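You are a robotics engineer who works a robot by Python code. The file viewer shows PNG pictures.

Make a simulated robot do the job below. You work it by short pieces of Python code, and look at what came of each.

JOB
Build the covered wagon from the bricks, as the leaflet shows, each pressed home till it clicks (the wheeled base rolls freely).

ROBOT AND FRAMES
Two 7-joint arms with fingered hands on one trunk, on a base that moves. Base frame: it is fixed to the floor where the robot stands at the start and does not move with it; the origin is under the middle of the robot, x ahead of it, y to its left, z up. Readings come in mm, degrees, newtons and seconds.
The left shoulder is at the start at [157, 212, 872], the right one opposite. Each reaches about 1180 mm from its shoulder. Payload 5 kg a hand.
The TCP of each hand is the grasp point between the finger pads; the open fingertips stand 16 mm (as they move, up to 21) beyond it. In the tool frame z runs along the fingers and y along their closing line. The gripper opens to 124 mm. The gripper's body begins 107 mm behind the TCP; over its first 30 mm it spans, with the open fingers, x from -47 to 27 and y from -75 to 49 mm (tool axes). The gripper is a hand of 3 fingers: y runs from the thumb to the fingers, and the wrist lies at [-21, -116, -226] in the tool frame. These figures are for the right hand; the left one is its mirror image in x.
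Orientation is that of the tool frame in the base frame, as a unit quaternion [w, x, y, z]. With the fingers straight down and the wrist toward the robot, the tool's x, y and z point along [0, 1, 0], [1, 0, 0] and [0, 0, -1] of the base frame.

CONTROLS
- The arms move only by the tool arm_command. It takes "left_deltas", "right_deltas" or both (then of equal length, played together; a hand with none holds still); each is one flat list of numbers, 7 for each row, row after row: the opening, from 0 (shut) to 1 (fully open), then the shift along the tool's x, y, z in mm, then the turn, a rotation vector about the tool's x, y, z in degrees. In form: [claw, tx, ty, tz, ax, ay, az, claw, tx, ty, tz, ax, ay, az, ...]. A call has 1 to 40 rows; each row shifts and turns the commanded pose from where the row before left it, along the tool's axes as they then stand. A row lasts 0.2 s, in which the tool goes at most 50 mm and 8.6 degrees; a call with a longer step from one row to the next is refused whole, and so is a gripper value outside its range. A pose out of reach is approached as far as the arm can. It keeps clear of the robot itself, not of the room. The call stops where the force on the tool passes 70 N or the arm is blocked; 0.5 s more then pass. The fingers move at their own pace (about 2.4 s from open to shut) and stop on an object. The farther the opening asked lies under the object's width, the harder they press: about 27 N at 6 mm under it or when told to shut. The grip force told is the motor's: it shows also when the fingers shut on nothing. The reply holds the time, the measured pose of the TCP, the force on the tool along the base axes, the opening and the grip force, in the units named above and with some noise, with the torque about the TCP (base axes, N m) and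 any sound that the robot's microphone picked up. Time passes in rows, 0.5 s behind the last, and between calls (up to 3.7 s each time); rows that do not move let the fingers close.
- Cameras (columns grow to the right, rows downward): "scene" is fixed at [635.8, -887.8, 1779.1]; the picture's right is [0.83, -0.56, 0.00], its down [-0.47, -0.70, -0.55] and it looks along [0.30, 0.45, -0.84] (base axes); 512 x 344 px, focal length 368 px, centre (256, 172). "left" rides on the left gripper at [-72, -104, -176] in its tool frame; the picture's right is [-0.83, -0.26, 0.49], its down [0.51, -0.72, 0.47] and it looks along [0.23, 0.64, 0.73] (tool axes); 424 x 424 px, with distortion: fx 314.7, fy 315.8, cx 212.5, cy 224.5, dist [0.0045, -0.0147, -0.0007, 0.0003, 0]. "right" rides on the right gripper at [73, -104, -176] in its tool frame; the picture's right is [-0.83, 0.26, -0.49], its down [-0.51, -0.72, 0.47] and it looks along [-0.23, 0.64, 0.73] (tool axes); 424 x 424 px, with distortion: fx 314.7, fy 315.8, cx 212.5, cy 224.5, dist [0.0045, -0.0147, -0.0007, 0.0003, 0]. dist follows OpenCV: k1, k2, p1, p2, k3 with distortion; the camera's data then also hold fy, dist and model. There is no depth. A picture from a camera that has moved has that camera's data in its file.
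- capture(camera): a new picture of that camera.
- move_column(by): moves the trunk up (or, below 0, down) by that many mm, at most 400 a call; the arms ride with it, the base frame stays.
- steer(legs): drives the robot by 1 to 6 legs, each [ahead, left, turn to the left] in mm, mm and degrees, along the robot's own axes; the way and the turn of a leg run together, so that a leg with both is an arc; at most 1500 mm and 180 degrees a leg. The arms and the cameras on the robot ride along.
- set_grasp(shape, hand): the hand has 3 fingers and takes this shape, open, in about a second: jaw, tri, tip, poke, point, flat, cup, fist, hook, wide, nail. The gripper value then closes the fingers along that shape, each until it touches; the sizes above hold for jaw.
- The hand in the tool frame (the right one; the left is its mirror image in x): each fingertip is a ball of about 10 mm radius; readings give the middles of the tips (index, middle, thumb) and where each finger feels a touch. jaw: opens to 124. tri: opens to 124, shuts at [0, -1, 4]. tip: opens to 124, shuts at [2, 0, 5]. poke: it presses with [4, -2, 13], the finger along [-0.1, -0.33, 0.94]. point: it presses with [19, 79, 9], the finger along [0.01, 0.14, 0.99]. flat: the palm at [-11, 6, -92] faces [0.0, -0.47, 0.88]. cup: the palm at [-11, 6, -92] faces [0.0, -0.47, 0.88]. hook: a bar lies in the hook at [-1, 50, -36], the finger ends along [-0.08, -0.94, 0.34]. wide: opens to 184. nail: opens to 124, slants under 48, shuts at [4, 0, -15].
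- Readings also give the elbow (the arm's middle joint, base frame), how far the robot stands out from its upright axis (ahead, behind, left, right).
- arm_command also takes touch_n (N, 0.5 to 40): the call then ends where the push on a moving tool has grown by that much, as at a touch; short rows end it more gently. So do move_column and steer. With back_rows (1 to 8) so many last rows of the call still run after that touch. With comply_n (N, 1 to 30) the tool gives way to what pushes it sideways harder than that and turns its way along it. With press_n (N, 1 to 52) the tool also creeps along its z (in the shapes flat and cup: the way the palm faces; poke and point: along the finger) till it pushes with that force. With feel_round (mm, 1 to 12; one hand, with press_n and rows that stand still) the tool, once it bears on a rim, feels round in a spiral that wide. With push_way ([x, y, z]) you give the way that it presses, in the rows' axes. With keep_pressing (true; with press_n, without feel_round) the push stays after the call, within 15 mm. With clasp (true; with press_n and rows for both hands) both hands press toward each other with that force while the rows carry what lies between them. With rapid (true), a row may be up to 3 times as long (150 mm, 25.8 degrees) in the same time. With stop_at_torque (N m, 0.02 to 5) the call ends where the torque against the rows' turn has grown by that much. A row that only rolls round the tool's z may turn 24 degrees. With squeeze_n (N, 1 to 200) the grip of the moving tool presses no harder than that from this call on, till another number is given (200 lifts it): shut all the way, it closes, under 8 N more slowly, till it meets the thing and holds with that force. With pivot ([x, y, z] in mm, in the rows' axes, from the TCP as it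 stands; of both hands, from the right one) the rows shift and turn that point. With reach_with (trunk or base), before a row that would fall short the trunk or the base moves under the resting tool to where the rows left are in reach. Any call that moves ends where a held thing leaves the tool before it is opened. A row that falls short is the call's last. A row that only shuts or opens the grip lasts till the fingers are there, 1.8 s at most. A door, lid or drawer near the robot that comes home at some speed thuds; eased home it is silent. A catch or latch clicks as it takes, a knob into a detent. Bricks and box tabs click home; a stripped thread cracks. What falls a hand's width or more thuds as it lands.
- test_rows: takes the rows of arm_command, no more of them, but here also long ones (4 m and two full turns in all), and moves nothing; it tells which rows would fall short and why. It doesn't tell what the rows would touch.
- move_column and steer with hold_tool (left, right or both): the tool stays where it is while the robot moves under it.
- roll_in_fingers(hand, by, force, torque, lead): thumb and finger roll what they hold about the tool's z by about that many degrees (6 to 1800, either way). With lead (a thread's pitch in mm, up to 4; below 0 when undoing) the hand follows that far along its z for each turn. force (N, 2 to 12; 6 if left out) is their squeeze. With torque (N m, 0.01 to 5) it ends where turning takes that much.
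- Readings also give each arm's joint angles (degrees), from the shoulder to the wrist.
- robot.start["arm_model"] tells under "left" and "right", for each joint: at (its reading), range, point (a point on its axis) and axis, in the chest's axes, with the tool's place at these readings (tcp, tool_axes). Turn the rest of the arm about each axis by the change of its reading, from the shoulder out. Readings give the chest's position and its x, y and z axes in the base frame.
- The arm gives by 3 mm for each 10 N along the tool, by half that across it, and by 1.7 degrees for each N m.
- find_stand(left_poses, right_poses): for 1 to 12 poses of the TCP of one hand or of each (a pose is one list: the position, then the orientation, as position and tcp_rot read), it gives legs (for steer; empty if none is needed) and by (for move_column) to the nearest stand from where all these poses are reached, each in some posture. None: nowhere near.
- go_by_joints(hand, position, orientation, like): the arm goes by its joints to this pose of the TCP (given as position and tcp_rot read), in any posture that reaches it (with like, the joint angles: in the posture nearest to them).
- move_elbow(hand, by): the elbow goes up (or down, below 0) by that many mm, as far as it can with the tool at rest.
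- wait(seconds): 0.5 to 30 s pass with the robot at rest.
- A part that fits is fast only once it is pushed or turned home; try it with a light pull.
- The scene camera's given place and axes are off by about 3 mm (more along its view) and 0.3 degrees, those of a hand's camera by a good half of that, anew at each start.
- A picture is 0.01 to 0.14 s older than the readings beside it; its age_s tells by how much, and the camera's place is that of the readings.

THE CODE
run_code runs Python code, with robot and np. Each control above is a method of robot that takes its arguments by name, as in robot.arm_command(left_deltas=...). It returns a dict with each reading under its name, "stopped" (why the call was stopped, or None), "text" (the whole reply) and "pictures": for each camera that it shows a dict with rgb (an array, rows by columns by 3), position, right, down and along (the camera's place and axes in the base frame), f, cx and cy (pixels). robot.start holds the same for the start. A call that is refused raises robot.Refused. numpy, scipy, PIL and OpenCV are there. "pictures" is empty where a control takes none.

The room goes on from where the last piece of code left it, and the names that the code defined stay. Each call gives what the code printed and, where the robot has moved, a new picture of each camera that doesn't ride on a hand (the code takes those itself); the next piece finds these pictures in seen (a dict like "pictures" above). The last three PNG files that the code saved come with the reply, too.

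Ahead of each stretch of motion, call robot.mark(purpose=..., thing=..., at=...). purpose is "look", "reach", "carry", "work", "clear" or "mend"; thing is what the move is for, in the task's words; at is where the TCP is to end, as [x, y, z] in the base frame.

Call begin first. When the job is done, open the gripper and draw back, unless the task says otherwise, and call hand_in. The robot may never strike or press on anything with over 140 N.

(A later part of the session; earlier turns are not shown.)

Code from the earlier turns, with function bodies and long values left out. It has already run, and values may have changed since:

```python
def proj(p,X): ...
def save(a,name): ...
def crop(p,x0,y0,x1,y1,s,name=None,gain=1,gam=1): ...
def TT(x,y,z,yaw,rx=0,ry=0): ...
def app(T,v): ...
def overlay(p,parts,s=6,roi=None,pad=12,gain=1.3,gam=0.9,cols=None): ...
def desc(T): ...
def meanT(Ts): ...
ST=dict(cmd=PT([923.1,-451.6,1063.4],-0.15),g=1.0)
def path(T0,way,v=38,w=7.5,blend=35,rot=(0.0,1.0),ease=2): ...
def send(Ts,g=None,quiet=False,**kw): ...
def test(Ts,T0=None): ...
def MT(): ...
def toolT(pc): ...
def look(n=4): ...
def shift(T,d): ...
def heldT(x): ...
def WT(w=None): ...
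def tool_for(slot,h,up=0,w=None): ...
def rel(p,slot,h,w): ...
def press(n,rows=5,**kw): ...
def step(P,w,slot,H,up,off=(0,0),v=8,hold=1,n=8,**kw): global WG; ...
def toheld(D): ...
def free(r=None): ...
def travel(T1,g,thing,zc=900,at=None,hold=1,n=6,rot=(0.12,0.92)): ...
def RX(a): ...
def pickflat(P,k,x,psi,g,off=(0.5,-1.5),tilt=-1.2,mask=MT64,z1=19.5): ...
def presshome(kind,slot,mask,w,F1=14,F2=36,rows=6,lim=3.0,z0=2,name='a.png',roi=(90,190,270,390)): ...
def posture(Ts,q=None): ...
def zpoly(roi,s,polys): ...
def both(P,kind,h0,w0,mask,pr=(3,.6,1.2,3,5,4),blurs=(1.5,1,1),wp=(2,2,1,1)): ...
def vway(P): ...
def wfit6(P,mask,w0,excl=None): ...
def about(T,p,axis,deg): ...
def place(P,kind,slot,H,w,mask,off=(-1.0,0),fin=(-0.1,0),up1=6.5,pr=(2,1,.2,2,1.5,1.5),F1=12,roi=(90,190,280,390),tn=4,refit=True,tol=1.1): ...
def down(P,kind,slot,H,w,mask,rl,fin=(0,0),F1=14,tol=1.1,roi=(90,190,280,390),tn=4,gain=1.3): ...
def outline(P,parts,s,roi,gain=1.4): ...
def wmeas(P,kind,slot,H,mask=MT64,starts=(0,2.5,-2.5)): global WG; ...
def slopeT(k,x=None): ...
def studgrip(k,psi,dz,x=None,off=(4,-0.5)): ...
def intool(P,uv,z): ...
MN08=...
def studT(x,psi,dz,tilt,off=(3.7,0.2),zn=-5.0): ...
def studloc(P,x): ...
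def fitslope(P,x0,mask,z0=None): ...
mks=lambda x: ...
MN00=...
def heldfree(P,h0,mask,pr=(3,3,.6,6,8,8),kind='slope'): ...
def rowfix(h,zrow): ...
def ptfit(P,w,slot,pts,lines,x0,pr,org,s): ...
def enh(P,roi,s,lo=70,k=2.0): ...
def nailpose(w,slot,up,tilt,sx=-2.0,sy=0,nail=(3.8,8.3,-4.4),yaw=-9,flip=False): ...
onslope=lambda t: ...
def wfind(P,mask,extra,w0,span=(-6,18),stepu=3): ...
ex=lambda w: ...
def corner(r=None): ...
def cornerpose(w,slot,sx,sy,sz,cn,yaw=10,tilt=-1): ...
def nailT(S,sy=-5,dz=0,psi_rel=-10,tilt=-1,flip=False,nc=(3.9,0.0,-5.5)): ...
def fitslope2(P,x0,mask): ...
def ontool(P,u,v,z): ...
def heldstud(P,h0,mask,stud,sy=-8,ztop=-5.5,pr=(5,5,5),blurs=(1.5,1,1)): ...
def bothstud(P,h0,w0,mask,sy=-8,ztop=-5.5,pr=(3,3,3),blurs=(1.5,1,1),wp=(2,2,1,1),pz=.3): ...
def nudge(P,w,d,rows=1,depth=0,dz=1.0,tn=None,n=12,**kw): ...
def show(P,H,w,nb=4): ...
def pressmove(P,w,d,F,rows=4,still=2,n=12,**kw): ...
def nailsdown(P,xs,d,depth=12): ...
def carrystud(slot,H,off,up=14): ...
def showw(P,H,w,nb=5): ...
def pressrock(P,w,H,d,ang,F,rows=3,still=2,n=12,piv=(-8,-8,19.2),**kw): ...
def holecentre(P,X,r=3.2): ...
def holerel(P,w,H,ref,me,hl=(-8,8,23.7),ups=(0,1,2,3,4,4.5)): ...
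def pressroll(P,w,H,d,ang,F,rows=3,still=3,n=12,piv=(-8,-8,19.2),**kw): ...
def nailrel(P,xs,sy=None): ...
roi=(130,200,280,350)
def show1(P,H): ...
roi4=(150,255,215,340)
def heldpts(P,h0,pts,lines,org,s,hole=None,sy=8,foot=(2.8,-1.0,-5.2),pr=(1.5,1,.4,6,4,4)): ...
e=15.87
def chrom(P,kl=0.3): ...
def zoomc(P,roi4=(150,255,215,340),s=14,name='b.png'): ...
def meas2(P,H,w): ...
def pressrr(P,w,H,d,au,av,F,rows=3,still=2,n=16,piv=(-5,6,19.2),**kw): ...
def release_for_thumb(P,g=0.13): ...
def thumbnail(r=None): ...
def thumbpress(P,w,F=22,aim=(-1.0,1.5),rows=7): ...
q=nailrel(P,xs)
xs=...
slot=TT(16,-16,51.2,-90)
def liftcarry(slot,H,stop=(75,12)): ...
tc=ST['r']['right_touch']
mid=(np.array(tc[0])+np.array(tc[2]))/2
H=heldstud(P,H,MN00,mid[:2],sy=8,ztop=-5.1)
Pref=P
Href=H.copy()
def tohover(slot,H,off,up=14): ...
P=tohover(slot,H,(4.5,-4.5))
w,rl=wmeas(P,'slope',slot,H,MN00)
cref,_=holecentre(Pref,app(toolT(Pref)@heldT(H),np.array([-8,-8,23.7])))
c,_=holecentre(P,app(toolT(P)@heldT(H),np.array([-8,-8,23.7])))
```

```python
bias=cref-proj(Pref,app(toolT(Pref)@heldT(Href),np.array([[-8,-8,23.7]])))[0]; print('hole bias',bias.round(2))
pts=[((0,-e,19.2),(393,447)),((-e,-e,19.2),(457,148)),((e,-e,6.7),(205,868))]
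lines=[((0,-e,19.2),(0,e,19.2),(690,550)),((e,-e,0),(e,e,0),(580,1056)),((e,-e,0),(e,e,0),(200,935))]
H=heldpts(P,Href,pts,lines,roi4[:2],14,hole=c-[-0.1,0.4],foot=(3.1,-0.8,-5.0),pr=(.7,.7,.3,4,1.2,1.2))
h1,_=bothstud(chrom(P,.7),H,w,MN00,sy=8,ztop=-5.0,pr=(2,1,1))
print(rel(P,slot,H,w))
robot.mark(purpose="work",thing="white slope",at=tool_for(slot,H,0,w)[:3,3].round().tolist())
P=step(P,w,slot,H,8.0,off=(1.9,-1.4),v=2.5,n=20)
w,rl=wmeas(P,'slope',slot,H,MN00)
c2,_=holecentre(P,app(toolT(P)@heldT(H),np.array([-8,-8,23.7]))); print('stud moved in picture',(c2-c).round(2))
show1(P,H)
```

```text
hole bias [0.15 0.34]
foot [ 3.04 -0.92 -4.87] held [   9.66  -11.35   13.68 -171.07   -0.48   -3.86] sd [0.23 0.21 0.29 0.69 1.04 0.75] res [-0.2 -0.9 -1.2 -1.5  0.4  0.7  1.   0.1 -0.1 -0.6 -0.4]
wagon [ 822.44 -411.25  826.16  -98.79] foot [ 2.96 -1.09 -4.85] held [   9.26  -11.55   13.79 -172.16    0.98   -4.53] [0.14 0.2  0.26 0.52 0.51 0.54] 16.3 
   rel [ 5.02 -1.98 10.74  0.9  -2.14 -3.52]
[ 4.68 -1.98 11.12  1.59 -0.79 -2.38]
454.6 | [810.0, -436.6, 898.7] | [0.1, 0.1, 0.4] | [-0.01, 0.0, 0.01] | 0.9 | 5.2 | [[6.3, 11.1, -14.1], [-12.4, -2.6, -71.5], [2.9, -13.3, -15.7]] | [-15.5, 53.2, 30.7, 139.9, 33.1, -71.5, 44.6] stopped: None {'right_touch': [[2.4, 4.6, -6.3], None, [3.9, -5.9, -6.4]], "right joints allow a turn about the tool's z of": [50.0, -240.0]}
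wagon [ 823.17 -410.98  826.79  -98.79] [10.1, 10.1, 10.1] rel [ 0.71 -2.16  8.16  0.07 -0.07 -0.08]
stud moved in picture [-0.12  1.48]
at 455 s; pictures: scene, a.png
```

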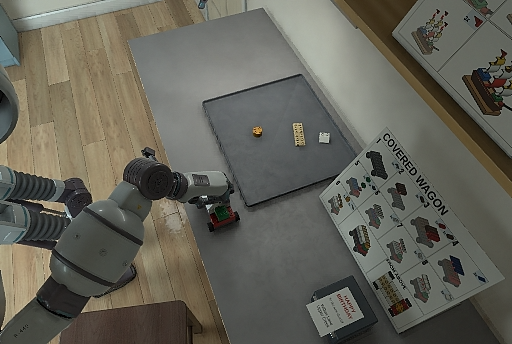

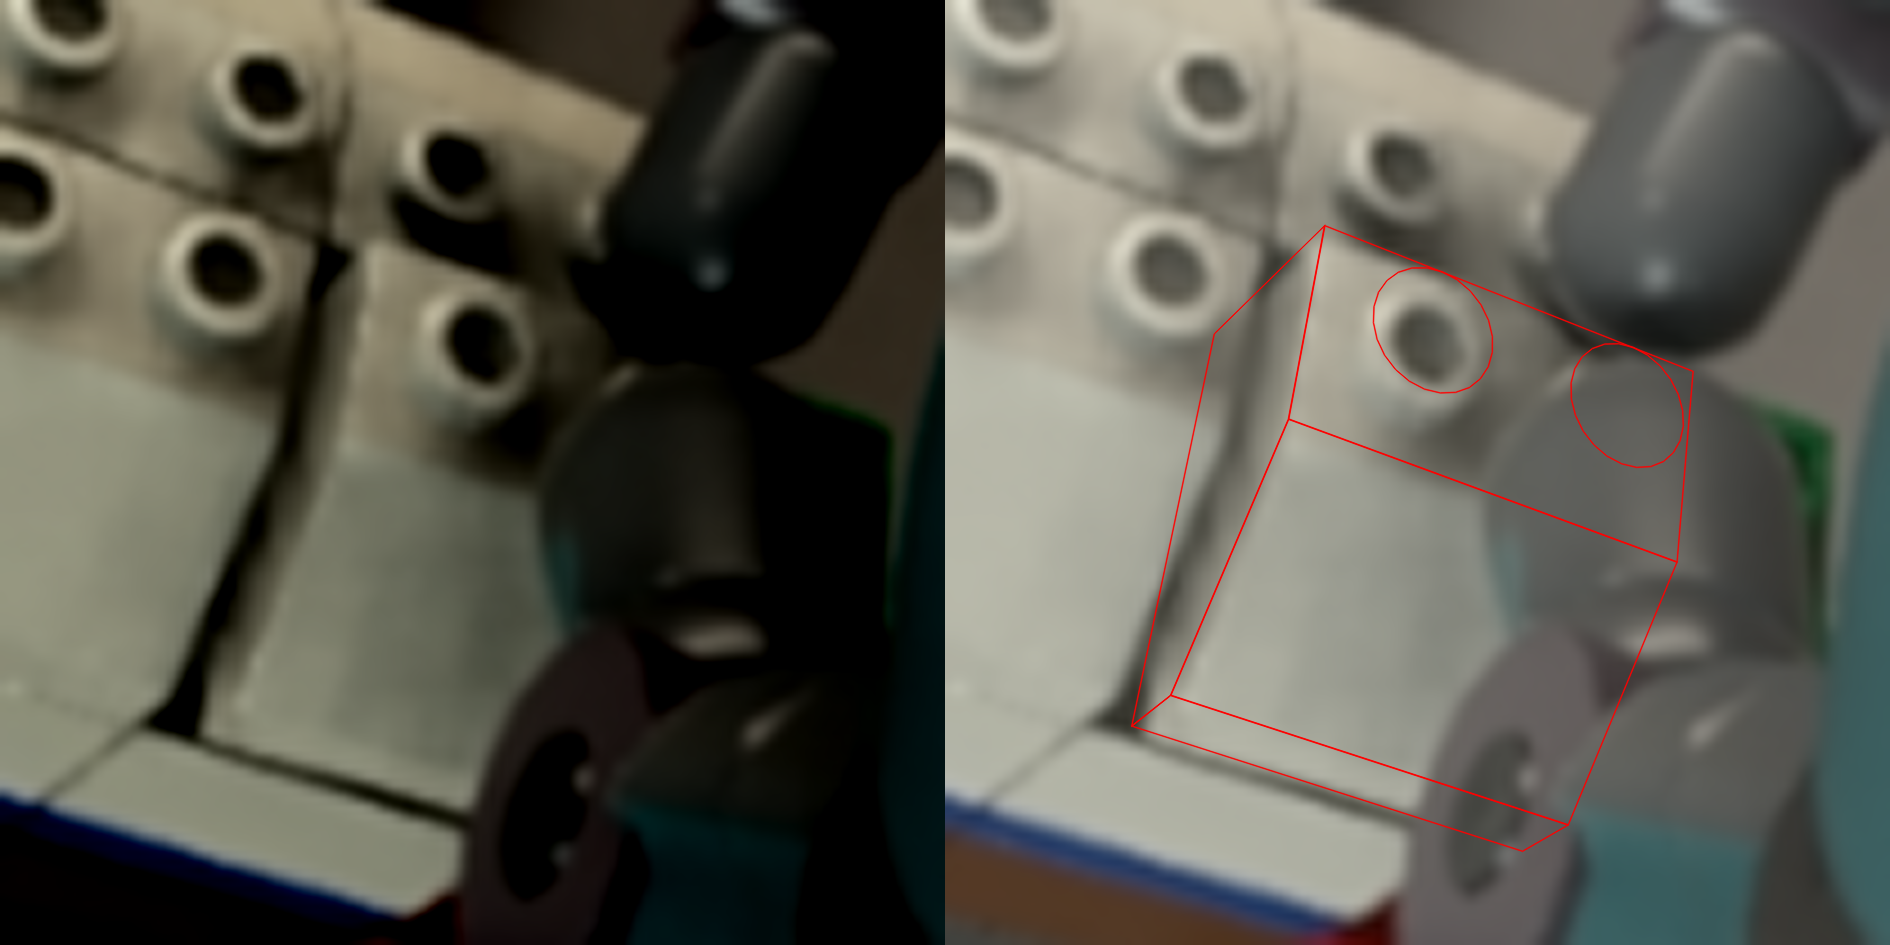

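```python
zoomc(P)
h1,_=bothstud(chrom(P,.7),Href,w,MN00,sy=8,ztop=-5.0,pr=(3,1.5,1.5))
h2,_=bothstud(P,Href,w,MN00,sy=8,ztop=-5.0,pr=(3,1.5,1.5))
```

```text
wagon [ 823.5  -411.2   825.57  -98.83] foot [ 3.07 -0.85 -4.95] held [   8.76  -10.96   14.07 -169.45    1.63   -2.69] [0.16 0.28 0.28 0.96 0.71 0.8 ] 15.4 
   rel [ 1.51 -2.24  9.01  1.26 -2.27  1.51]
wagon [ 823.27 -411.01  826.65  -98.79] foot [ 3.5  -0.71 -4.93] held [   9.24  -10.95   14.02 -168.91    1.18   -2.82] [0.09 0.19 0.25 0.49 0.36 0.68] 10.0 
   rel [ 1.17 -1.92  7.98  1.13 -1.85  2.02]
at 455 s; pictures: b.png
```

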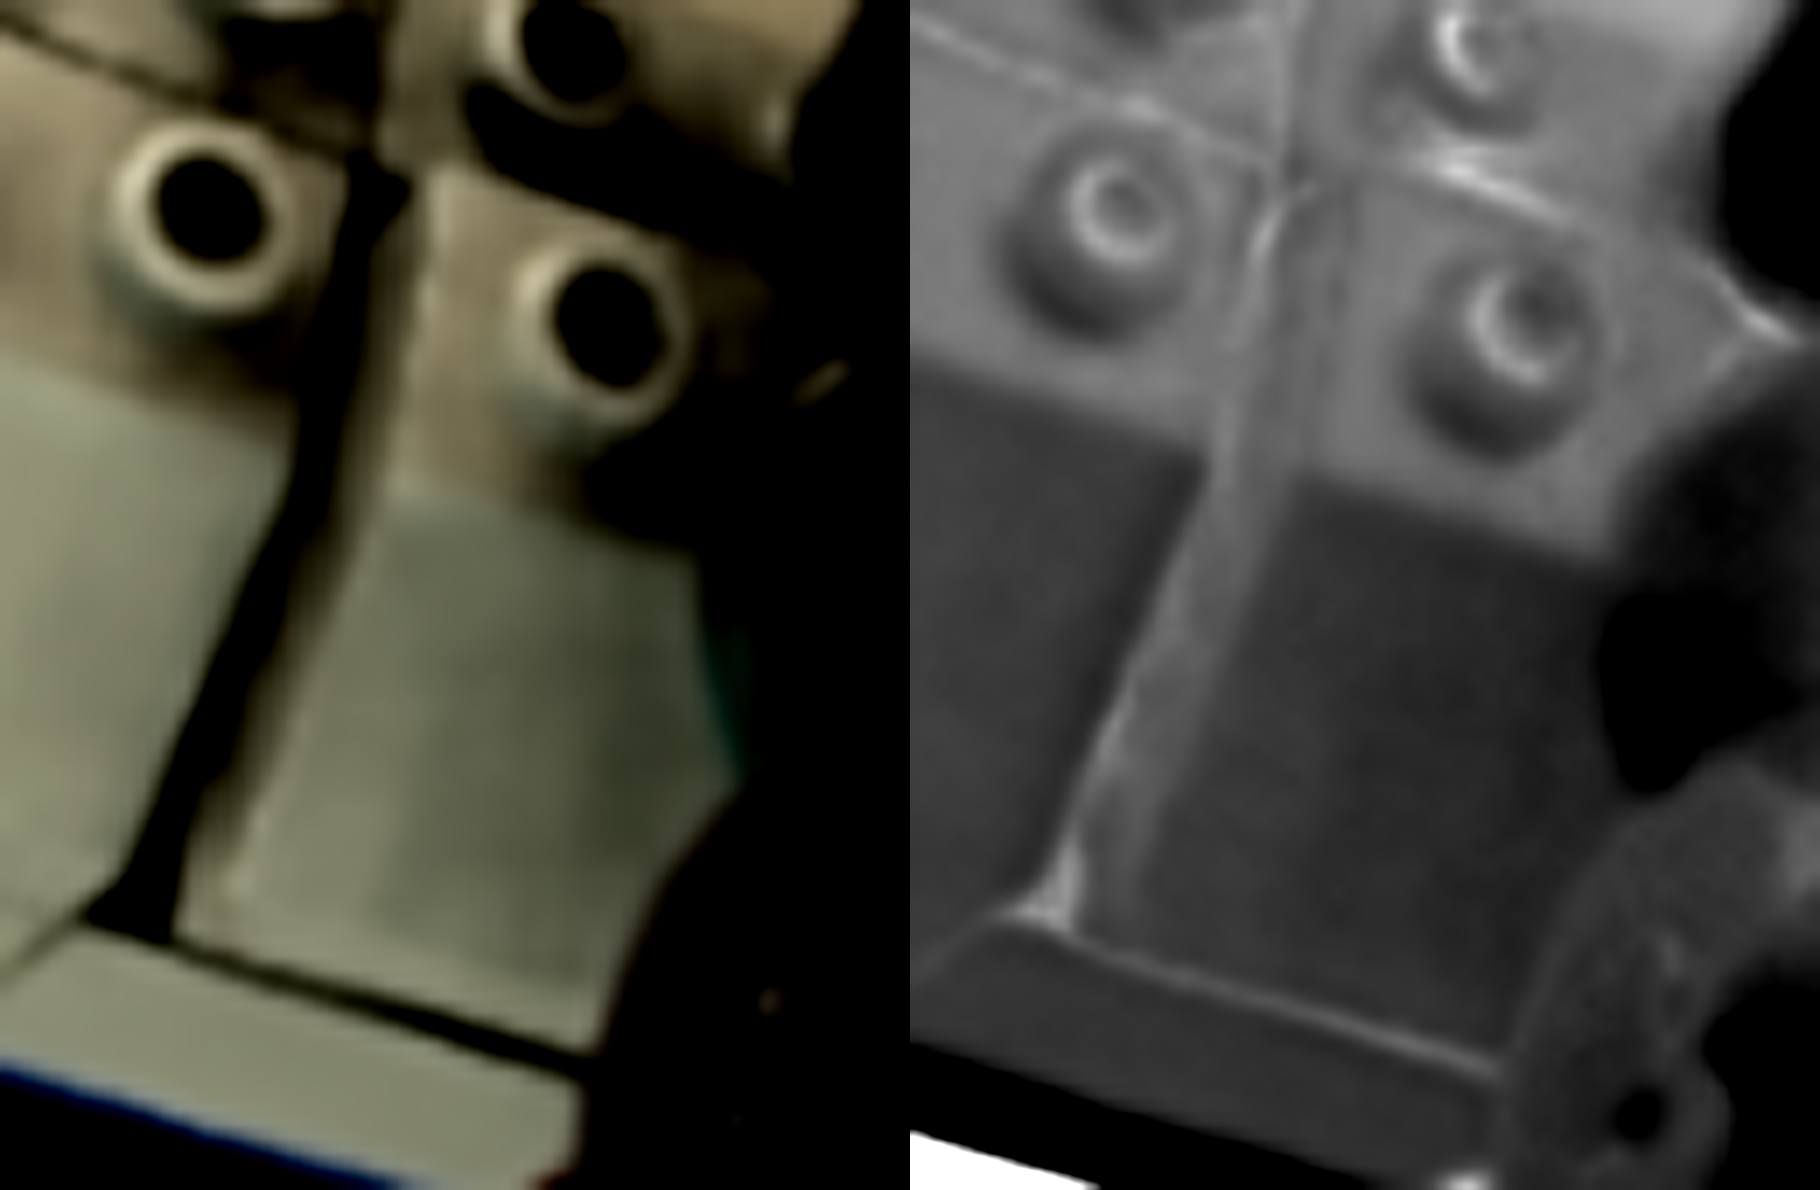

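```python
pts=[((0,-e,19.2),(385,472)),((-e,-e,19.2),(440,160)),((e,-e,6.7),(222,890)),((e,-e,0),(172,940))]
lines=[((0,-e,19.2),(0,e,19.2),(690,562)),((e,-e,0),(e,e,0),(590,1057))]
H=heldpts(P,Href,pts,lines,roi4[:2],14,hole=c2-[0.0,0.4],foot=(3.1,-0.8,-5.0),pr=(.7,.7,.3,4,1.5,1.5))
print(rel(P,slot,H,w))
H=(2*H+h2)/3
P=step(P,w,slot,H,6.8,off=(0.55,-0.85),v=1.5,n=20)
w,rl=wmeas(P,'slope',slot,H,MN00)
c3,_=holecentre(P,app(toolT(P)@heldT(H),np.array([-8,-8,23.7]))); print('stud moved in picture',(c3-c2).round(2))
h1,_=bothstud(chrom(P,.7),H,w,MN00,sy=8,ztop=-5.0,pr=(3,1.5,1.5))
h2,_=bothstud(P,H,w,MN00,sy=8,ztop=-5.0,pr=(3,1.5,1.5))
show1(P,H); zoomc(P)
```

```text
foot [ 2.93 -0.87 -4.86] held [   8.86  -11.01   14.09 -168.93    0.71   -2.42] sd [0.23 0.2  0.29 0.74 1.09 0.78] res [ 0.7 -0.7 -0.1 -0.7 -0.   1.5 -1.   0.7  0.4 -0.8  0.1 -0.3]
[ 1.56 -1.92  7.77  1.51 -1.37  2.02]
455.6 | [808.8, -438.1, 899.9] | [0.0, 0.4, 0.0] | [0.0, -0.01, 0.03] | 0.6 | 6.2 | [[6.3, 11.1, -14.1], [-12.4, -2.6, -71.5], [2.3, -12.0, -16.4]] | [-14.5, 53.5, 30.5, 139.3, 34.4, -73.0, 46.2] stopped: None {'right_touch': [[2.6, 4.5, -6.2], None, [3.6, -5.6, -6.6]], "right joints allow a turn about the tool's z of": [50.0, -240.0]}
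wagon [ 823.52 -412.04  826.    -98.87] [10.0, 10.1, 10.0] rel [ 1.17 -1.1   7.61  0.02 -0.08  0.28]
stud moved in picture [-0.12  0.25]
wagon [ 823.52 -412.1   825.65  -98.84] foot [ 2.72 -0.72 -4.91] held [   7.67  -10.73   14.38 -169.1     3.69   -2.61] [0.15 0.24 0.28 0.59 0.64 0.69] 13.9 
   rel [ 2.44 -1.09  7.63 -0.04 -2.89  0.01]
wagon [ 823.5  -412.02  826.06  -98.84] foot [ 3.23 -0.92 -5.  ] held [   8.33  -11.16   14.12 -168.8     2.97   -3.13] [0.1  0.17 0.26 0.35 0.46 0.48] 9.9 
   rel [ 1.79 -1.38  7.47 -0.55 -2.18  0.33]
at 456 s; pictures: scene, a.png, b.png
```

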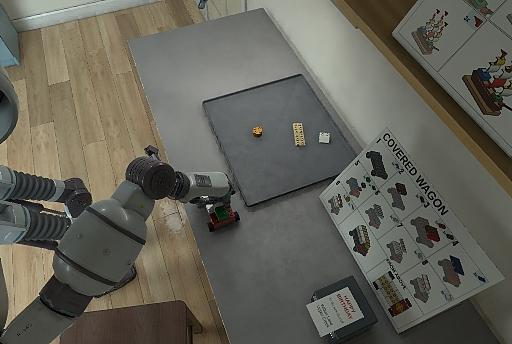

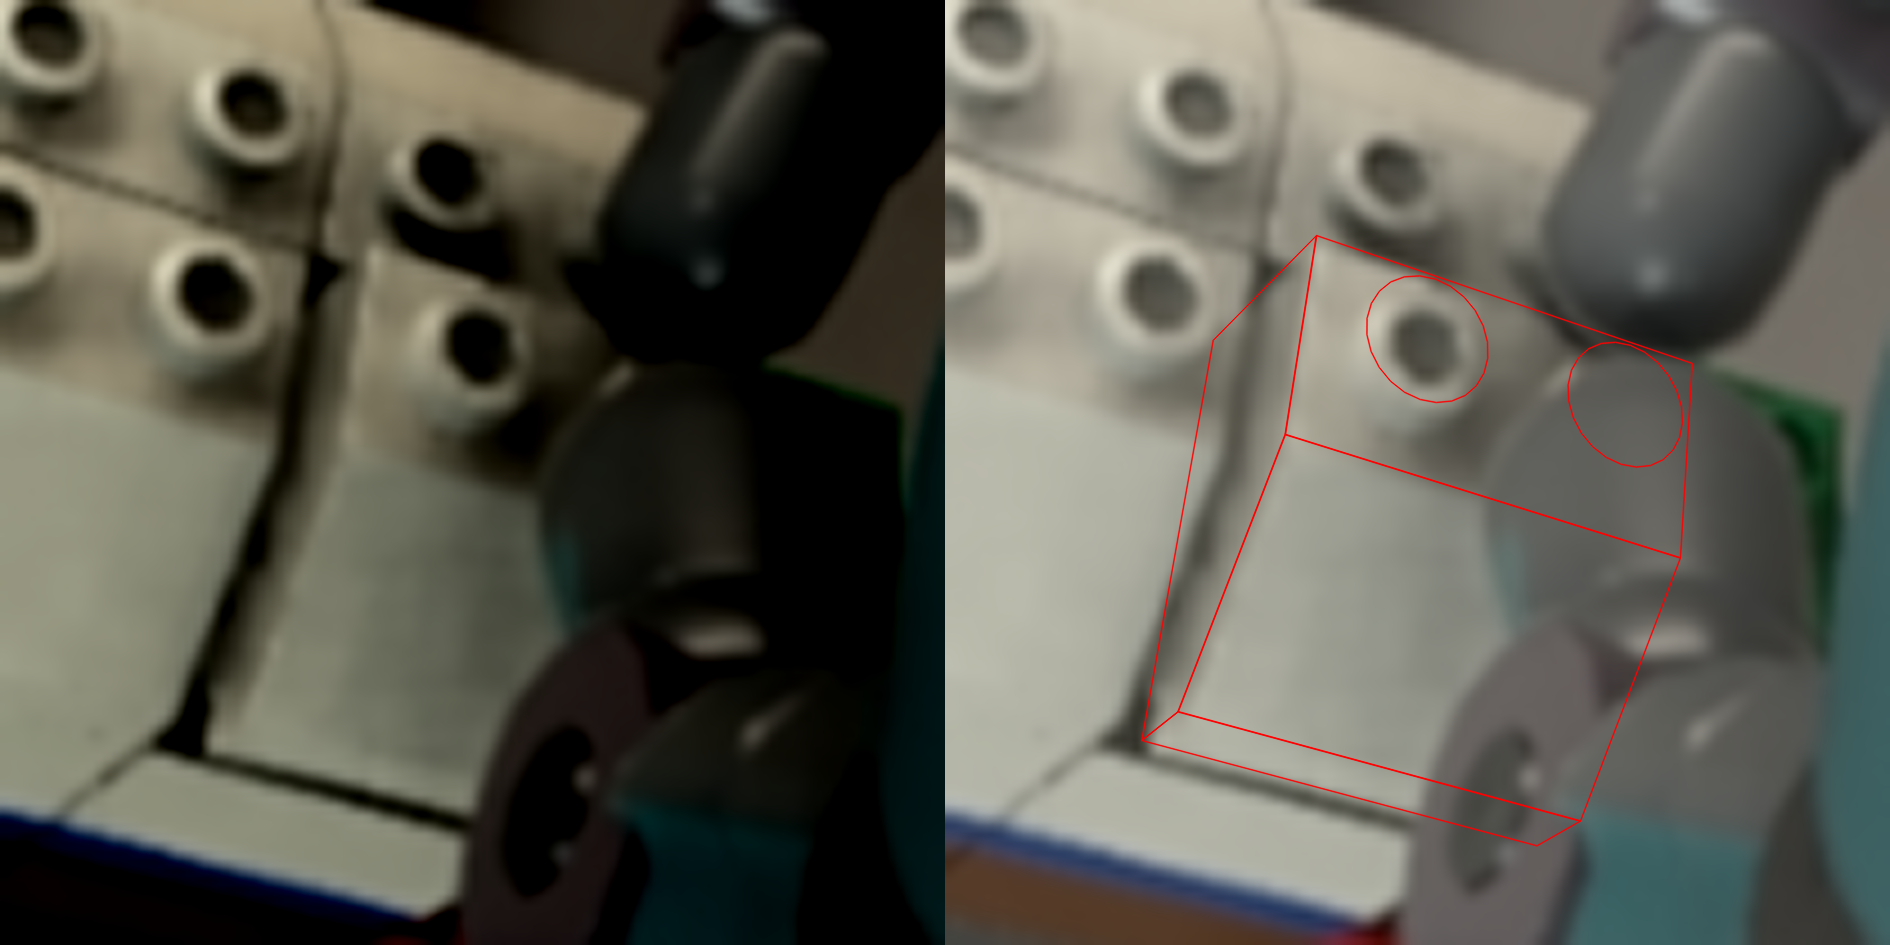

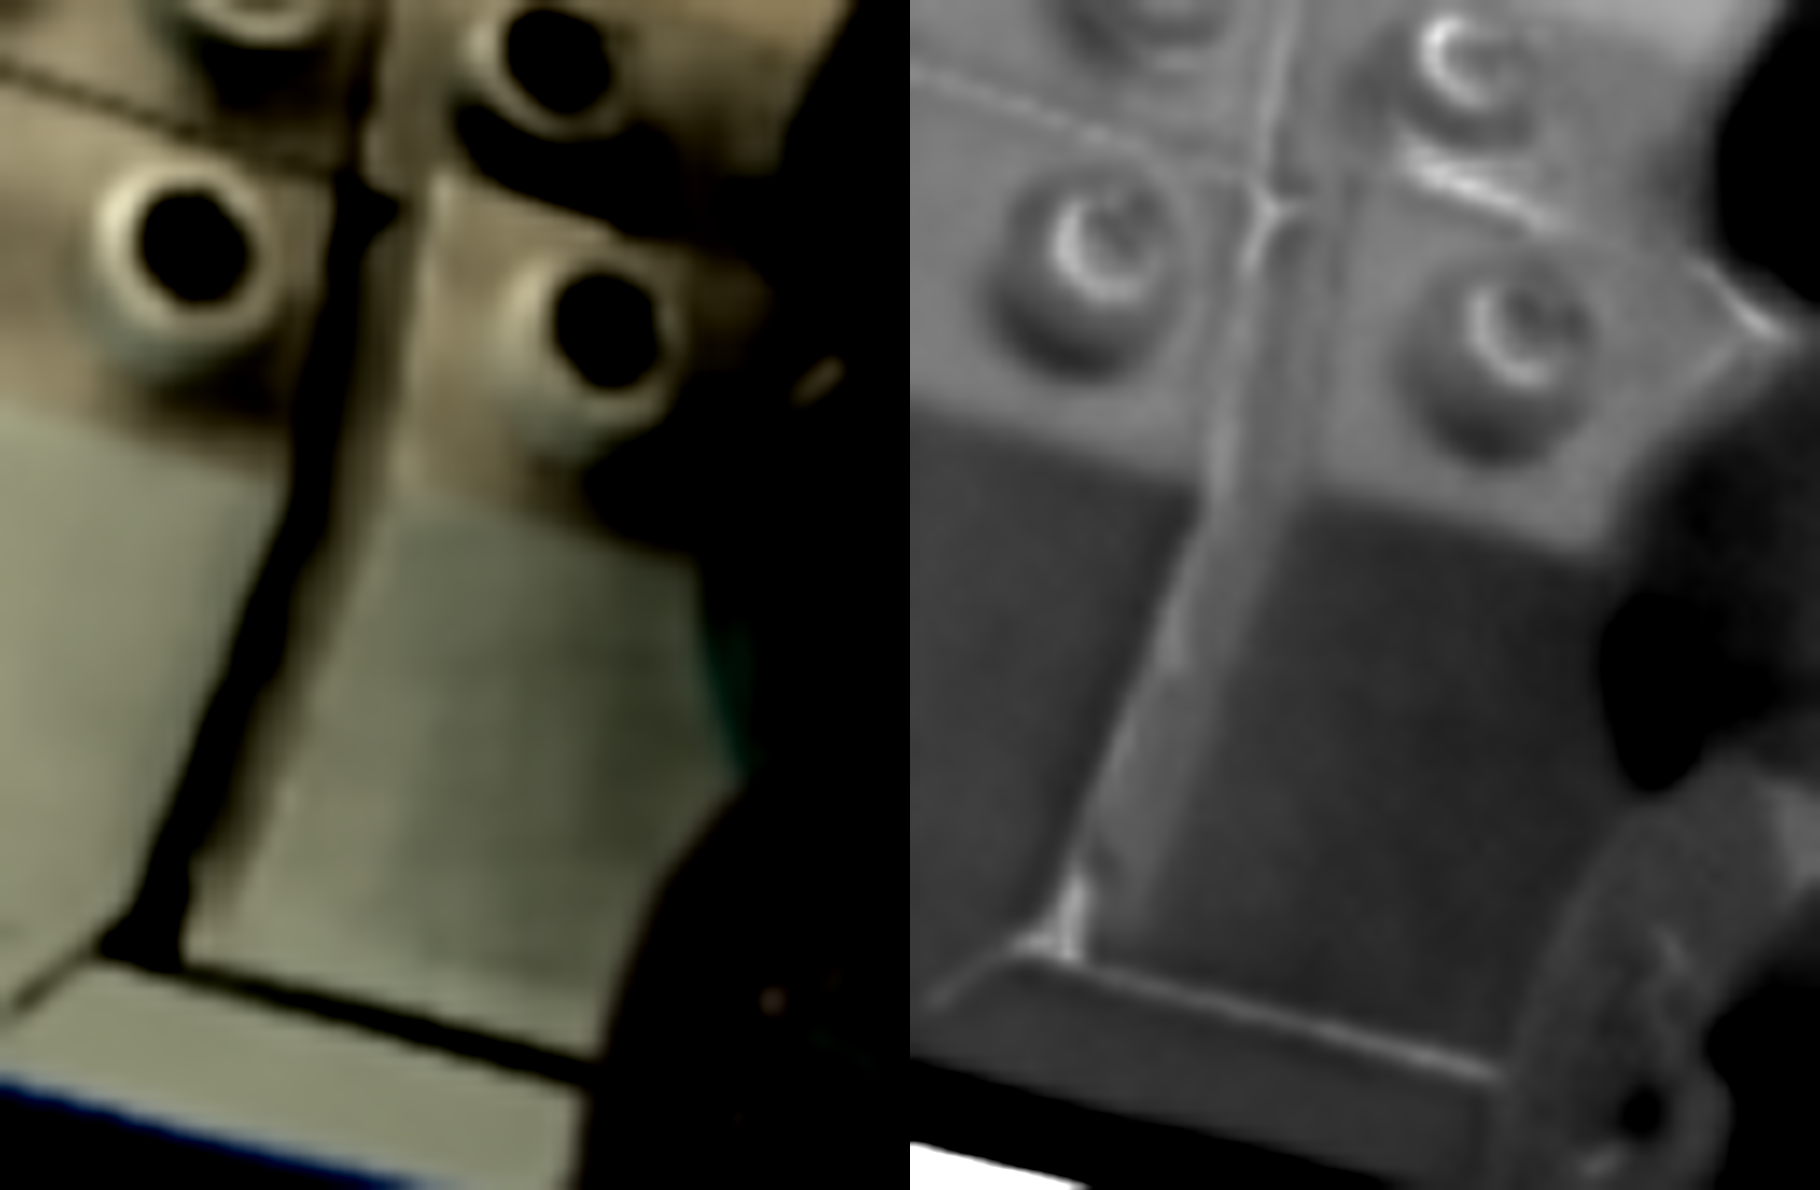

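```python
H=(H+2*h2)/3
P=nudge(P,w,(-1.55,1.05,-1.0),rows=3,depth=6,dz=1.0,tn=2.5,n=20)
w,rl=wmeas(P,'slope',slot,H,MN00)
h1,_=bothstud(chrom(P,.7),H,w,MN00,sy=8,ztop=-5.0,pr=(3,2,2))
h2,_=bothstud(P,H,w,MN00,sy=8,ztop=-5.0,pr=(3,2,2))
holerel(P,w,H,(-8,-8,74.9),(8,-8,74.9),hl=(-8,-8,23.7),ups=(2,3,3.5,4,4.5,5))
show1(P,h2); zoomc(P)
```

```text
457.4 | [809.1, -434.7, 896.2] | [0.5, 0.8, 1.4] | [-0.03, 0.02, 0.0] | 1.4 | 7.5 | [[6.3, 11.1, -14.1], [-12.4, -2.6, -71.5], [2.3, -12.0, -16.4]] | [-14.3, 53.4, 29.8, 139.3, 33.9, -72.9, 46.4] stopped: stopped in row 6 (right hand): the force on the tool changed by as much as was asked; the commanded pose now lies on the row's line, as far along as the tool got {'right_touch': [[3.6, 4.0, -5.7], None, [3.7, -4.9, -5.6]], "right joints allow a turn about the tool's z of": [50.0, -240.0], 'stopped in row 6 (right hand)': "the force on the tool changed by as much as was asked; the commanded pose now lies on the row's line, as far along as the tool got"}
wagon [ 822.98 -410.18  827.27  -98.64] [10.3, 10.3, 10.3] rel [ 1.06 -1.69  4.01 -0.38 -1.51  0.21]
wagon [ 822.69 -410.11  827.71  -98.71] foot [ 2.6   0.04 -4.95] held [   7.57   -9.44   14.6  -172.11    5.23   -2.07] [0.19 0.27 0.26 0.74 0.76 0.74] 14.4 
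   rel [ 2.37  0.1   3.12  0.33 -4.34 -3.06]
wagon [ 823.17 -410.23  826.74  -98.7 ] foot [ 3.09 -0.38 -4.82] held [   8.94   -9.9    14.46 -171.8     2.5    -1.73] [0.09 0.17 0.25 0.47 0.45 0.42] 10.3 
   rel [ 0.89 -0.6   4.24  0.74 -1.63 -2.7 ]
[[2.2, 0.8, 2.0], [1.8, 0.2, 3.0], [1.6, -0.1, 3.5], [1.4, -0.4, 4.0], [1.2, -0.7, 4.5], [0.9, -1.0, 5.0]]
at 457 s; pictures: scene, a.png, b.png
```

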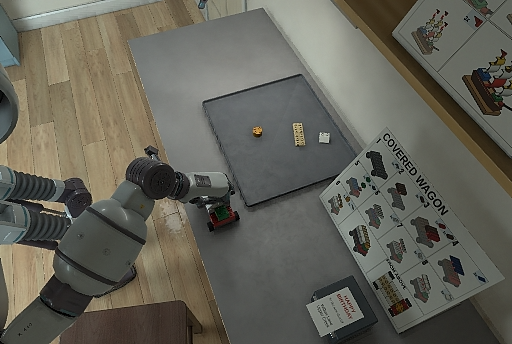

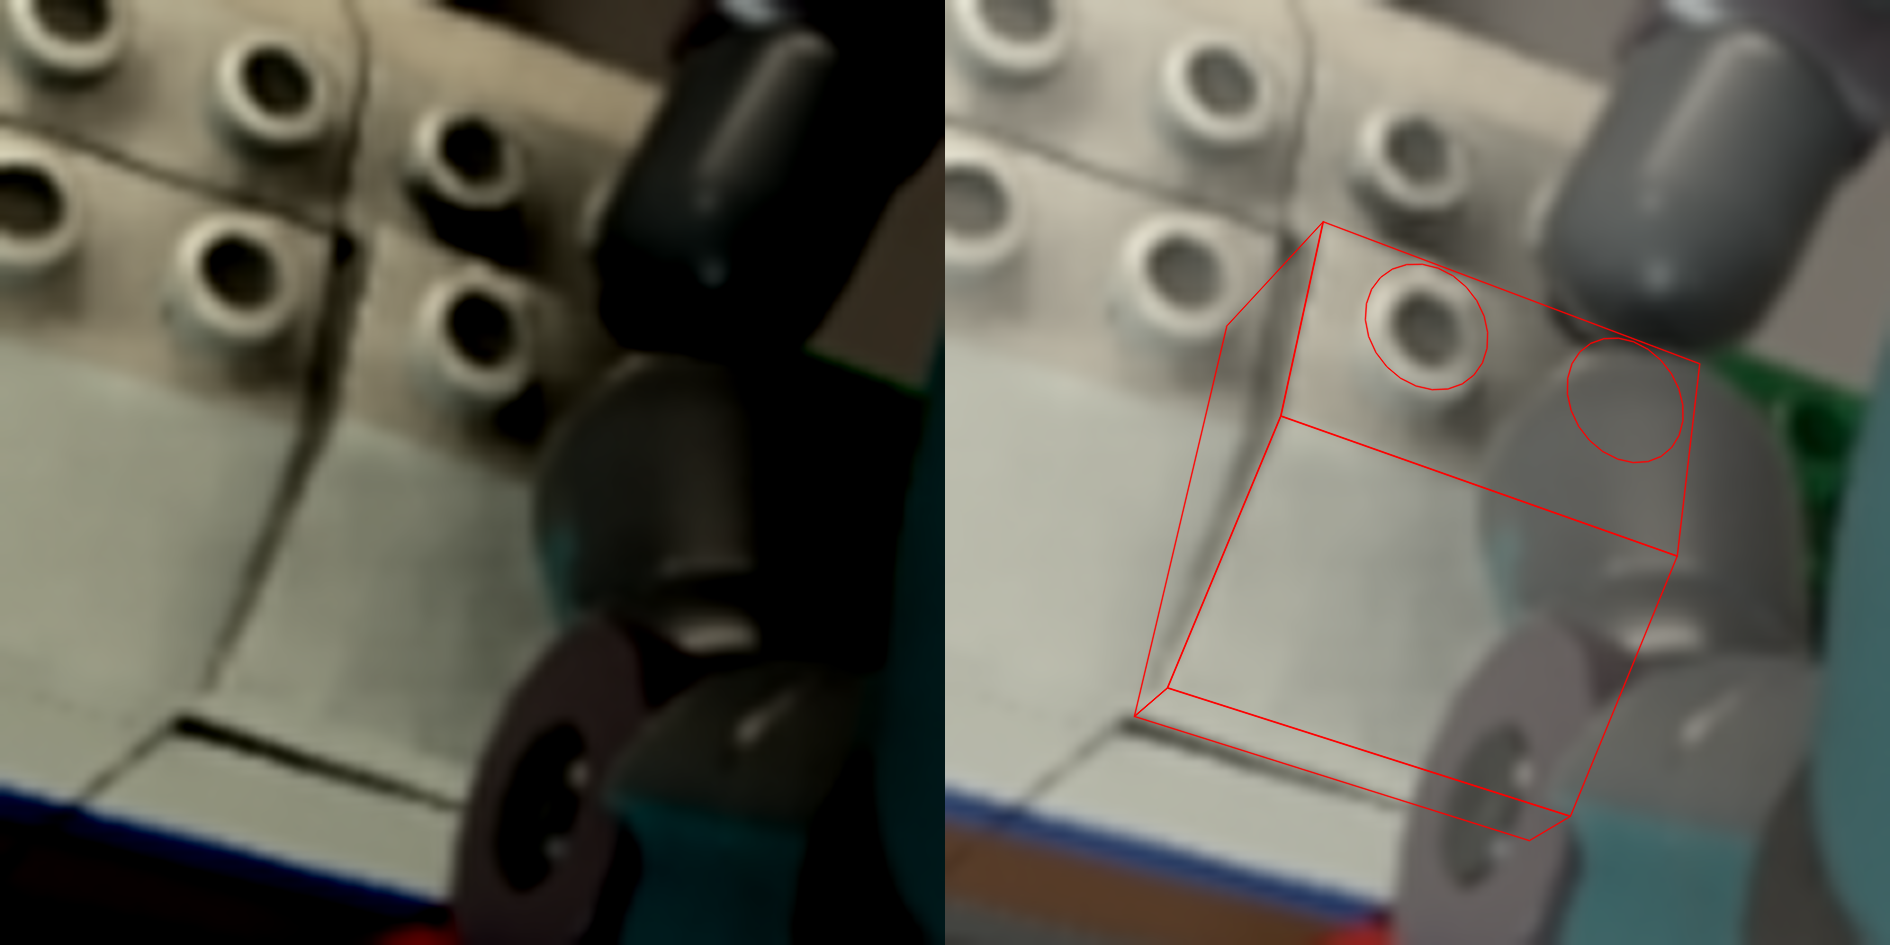

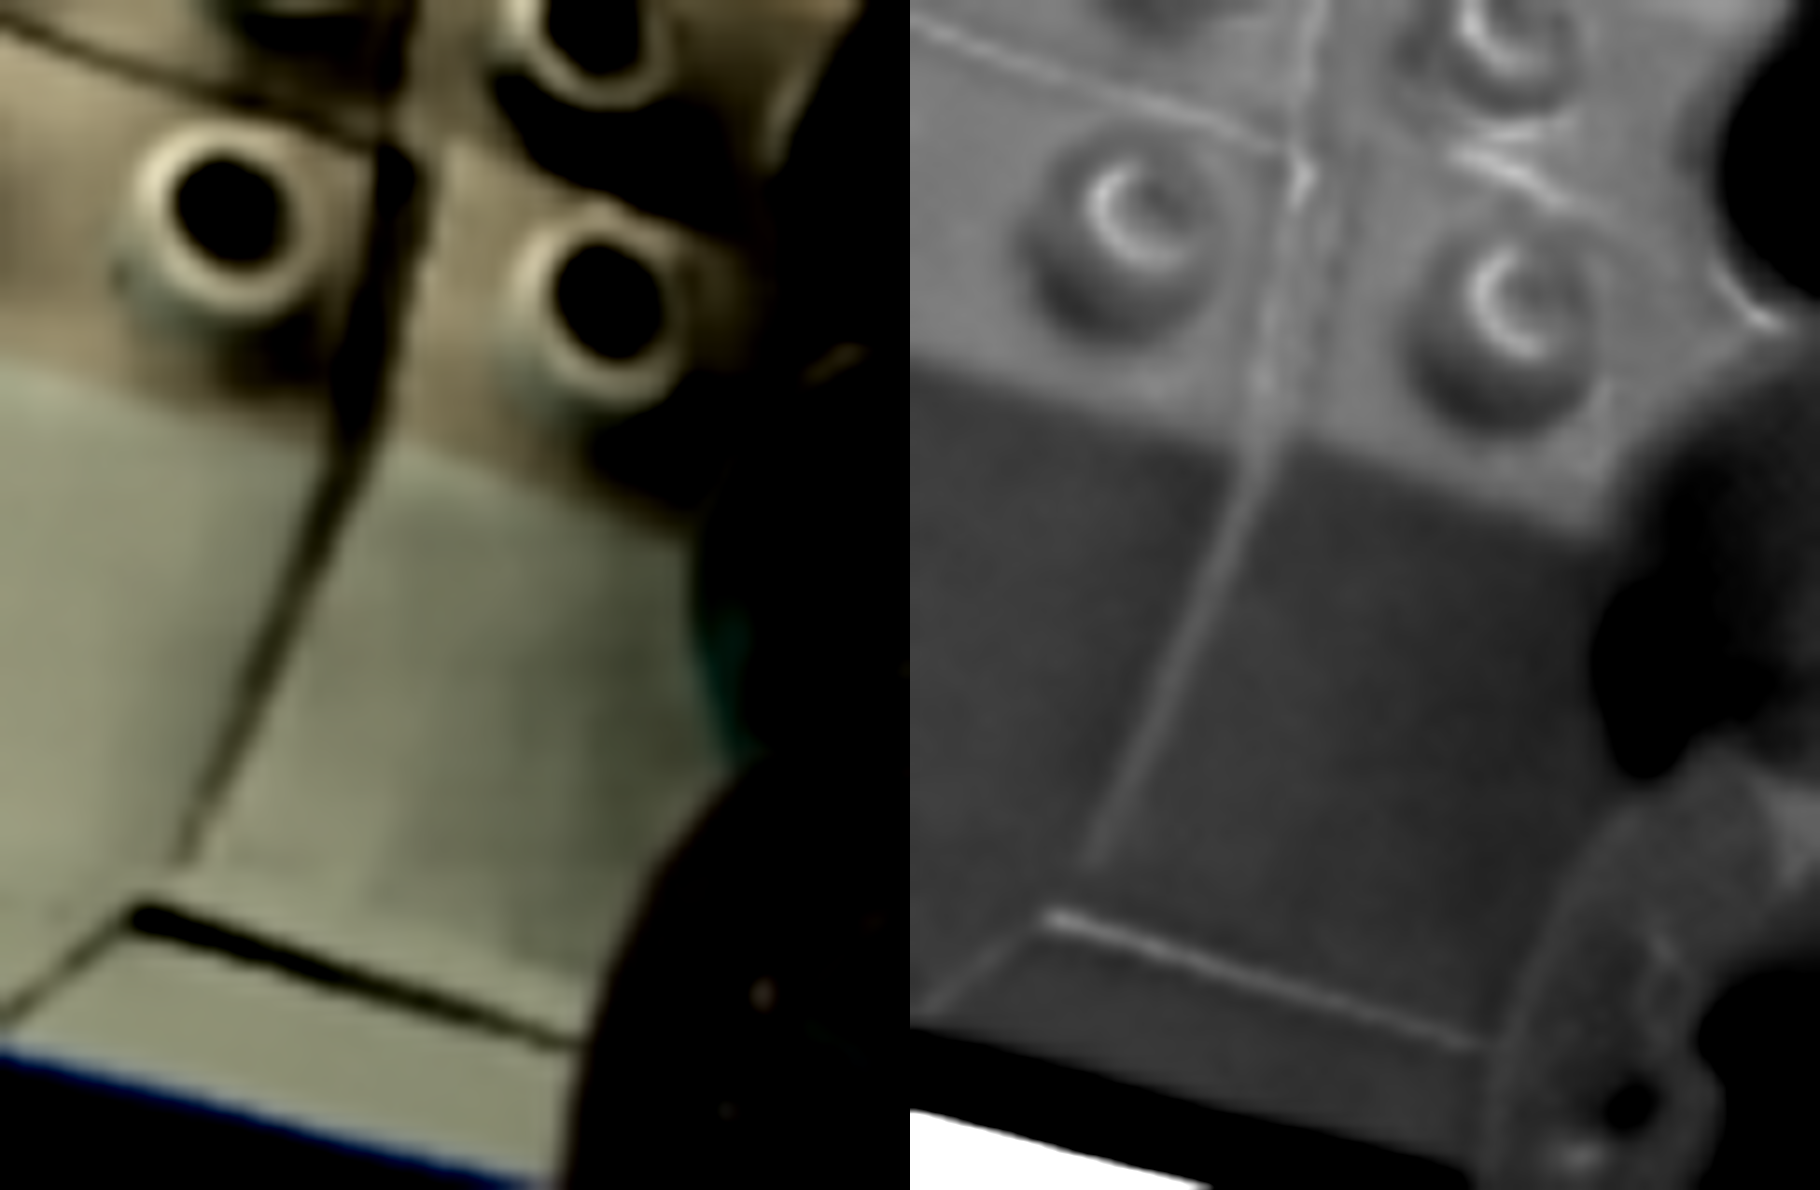

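```python
H=h2.copy()
def snug(P,w,H,d,yaw,lift=1.2,depth=4,piv=(-8,8,19.2),tn=2.5,n=20):
    c=toolT(P); ST['cmd']=c; dw=WT(w)[:3,:3]@np.array([d[0],d[1],0.]); p=app(c@heldT(H),np.array(piv,float))
    f=lambda t,z: shift(about(c,p,[0,0,1],yaw*t),dw*t+[0,0,z])
    Ts=[f(0.1,lift),f(.45,lift),f(.8,lift),f(1,lift*.7)]+[f(1,lift*.7-i) for i in range(1,int(depth)+1)]
    r=send(Ts,touch_n=tn); P=look(n); ST['cmd']=toolT(P); return P
P=snug(P,w,H,(-2.0,1.3),2.5,lift=1.5)
w,rl=wmeas(P,'slope',slot,H,MN00)
h2,_=bothstud(P,H,w,MN00,sy=8,ztop=-5.0,pr=(3,2,2))
holerel(P,w,h2,(-8,-8,74.9),(8,-8,74.9),hl=(-8,-8,23.7),ups=(2,3,3.5,4,4.5,5))
show1(P,h2); zoomc(P)
```

```text
459.6 | [813.2, -433.1, 895.0] | [0.3, 0.2, 0.3] | [-0.01, 0.03, 0.02] | 1.1 | 6.2 | [[6.6, 9.9, -13.3], [-12.4, -2.6, -71.5], [2.3, -12.0, -16.4]] | [-14.4, 53.9, 29.8, 138.8, 35.2, -71.6, 44.6] stopped: stopped in row 8 (right hand): the force on the tool changed by as much as was asked; the commanded pose now lies on the row's line, as far along as the tool got {'right_touch': [[5.2, 3.4, -5.3], None, [5.2, -6.1, -5.7]], "right joints allow a turn about the tool's z of": [50.0, -240.0], 'stopped in row 8 (right hand)': "the force on the tool changed by as much as was asked; the commanded pose now lies on the row's line, as far along as the tool got"}
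wagon [ 824.34 -405.9   825.48  -98.11] [14.5, 17.9, 10.2] rel [ 1.89  1.    3.01  0.71 -1.54 -1.29]
wagon [ 824.46 -405.9   825.22  -98.12] foot [ 4.63 -0.79 -5.06] held [   9.02  -10.53   14.5  -171.66    6.55   -2.88] [0.09 0.17 0.27 0.4  0.49 0.57] 10.1 
   rel [ 1.73  0.28  3.2  -0.48 -5.58 -1.22]
[[0.2, 0.8, 2.0], [-0.2, 0.2, 3.0], [-0.4, -0.1, 3.5], [-0.6, -0.4, 4.0], [-0.8, -0.7, 4.5], [-1.0, -1.0, 5.0]]
at 460 s; pictures: scene, a.png, b.png
```

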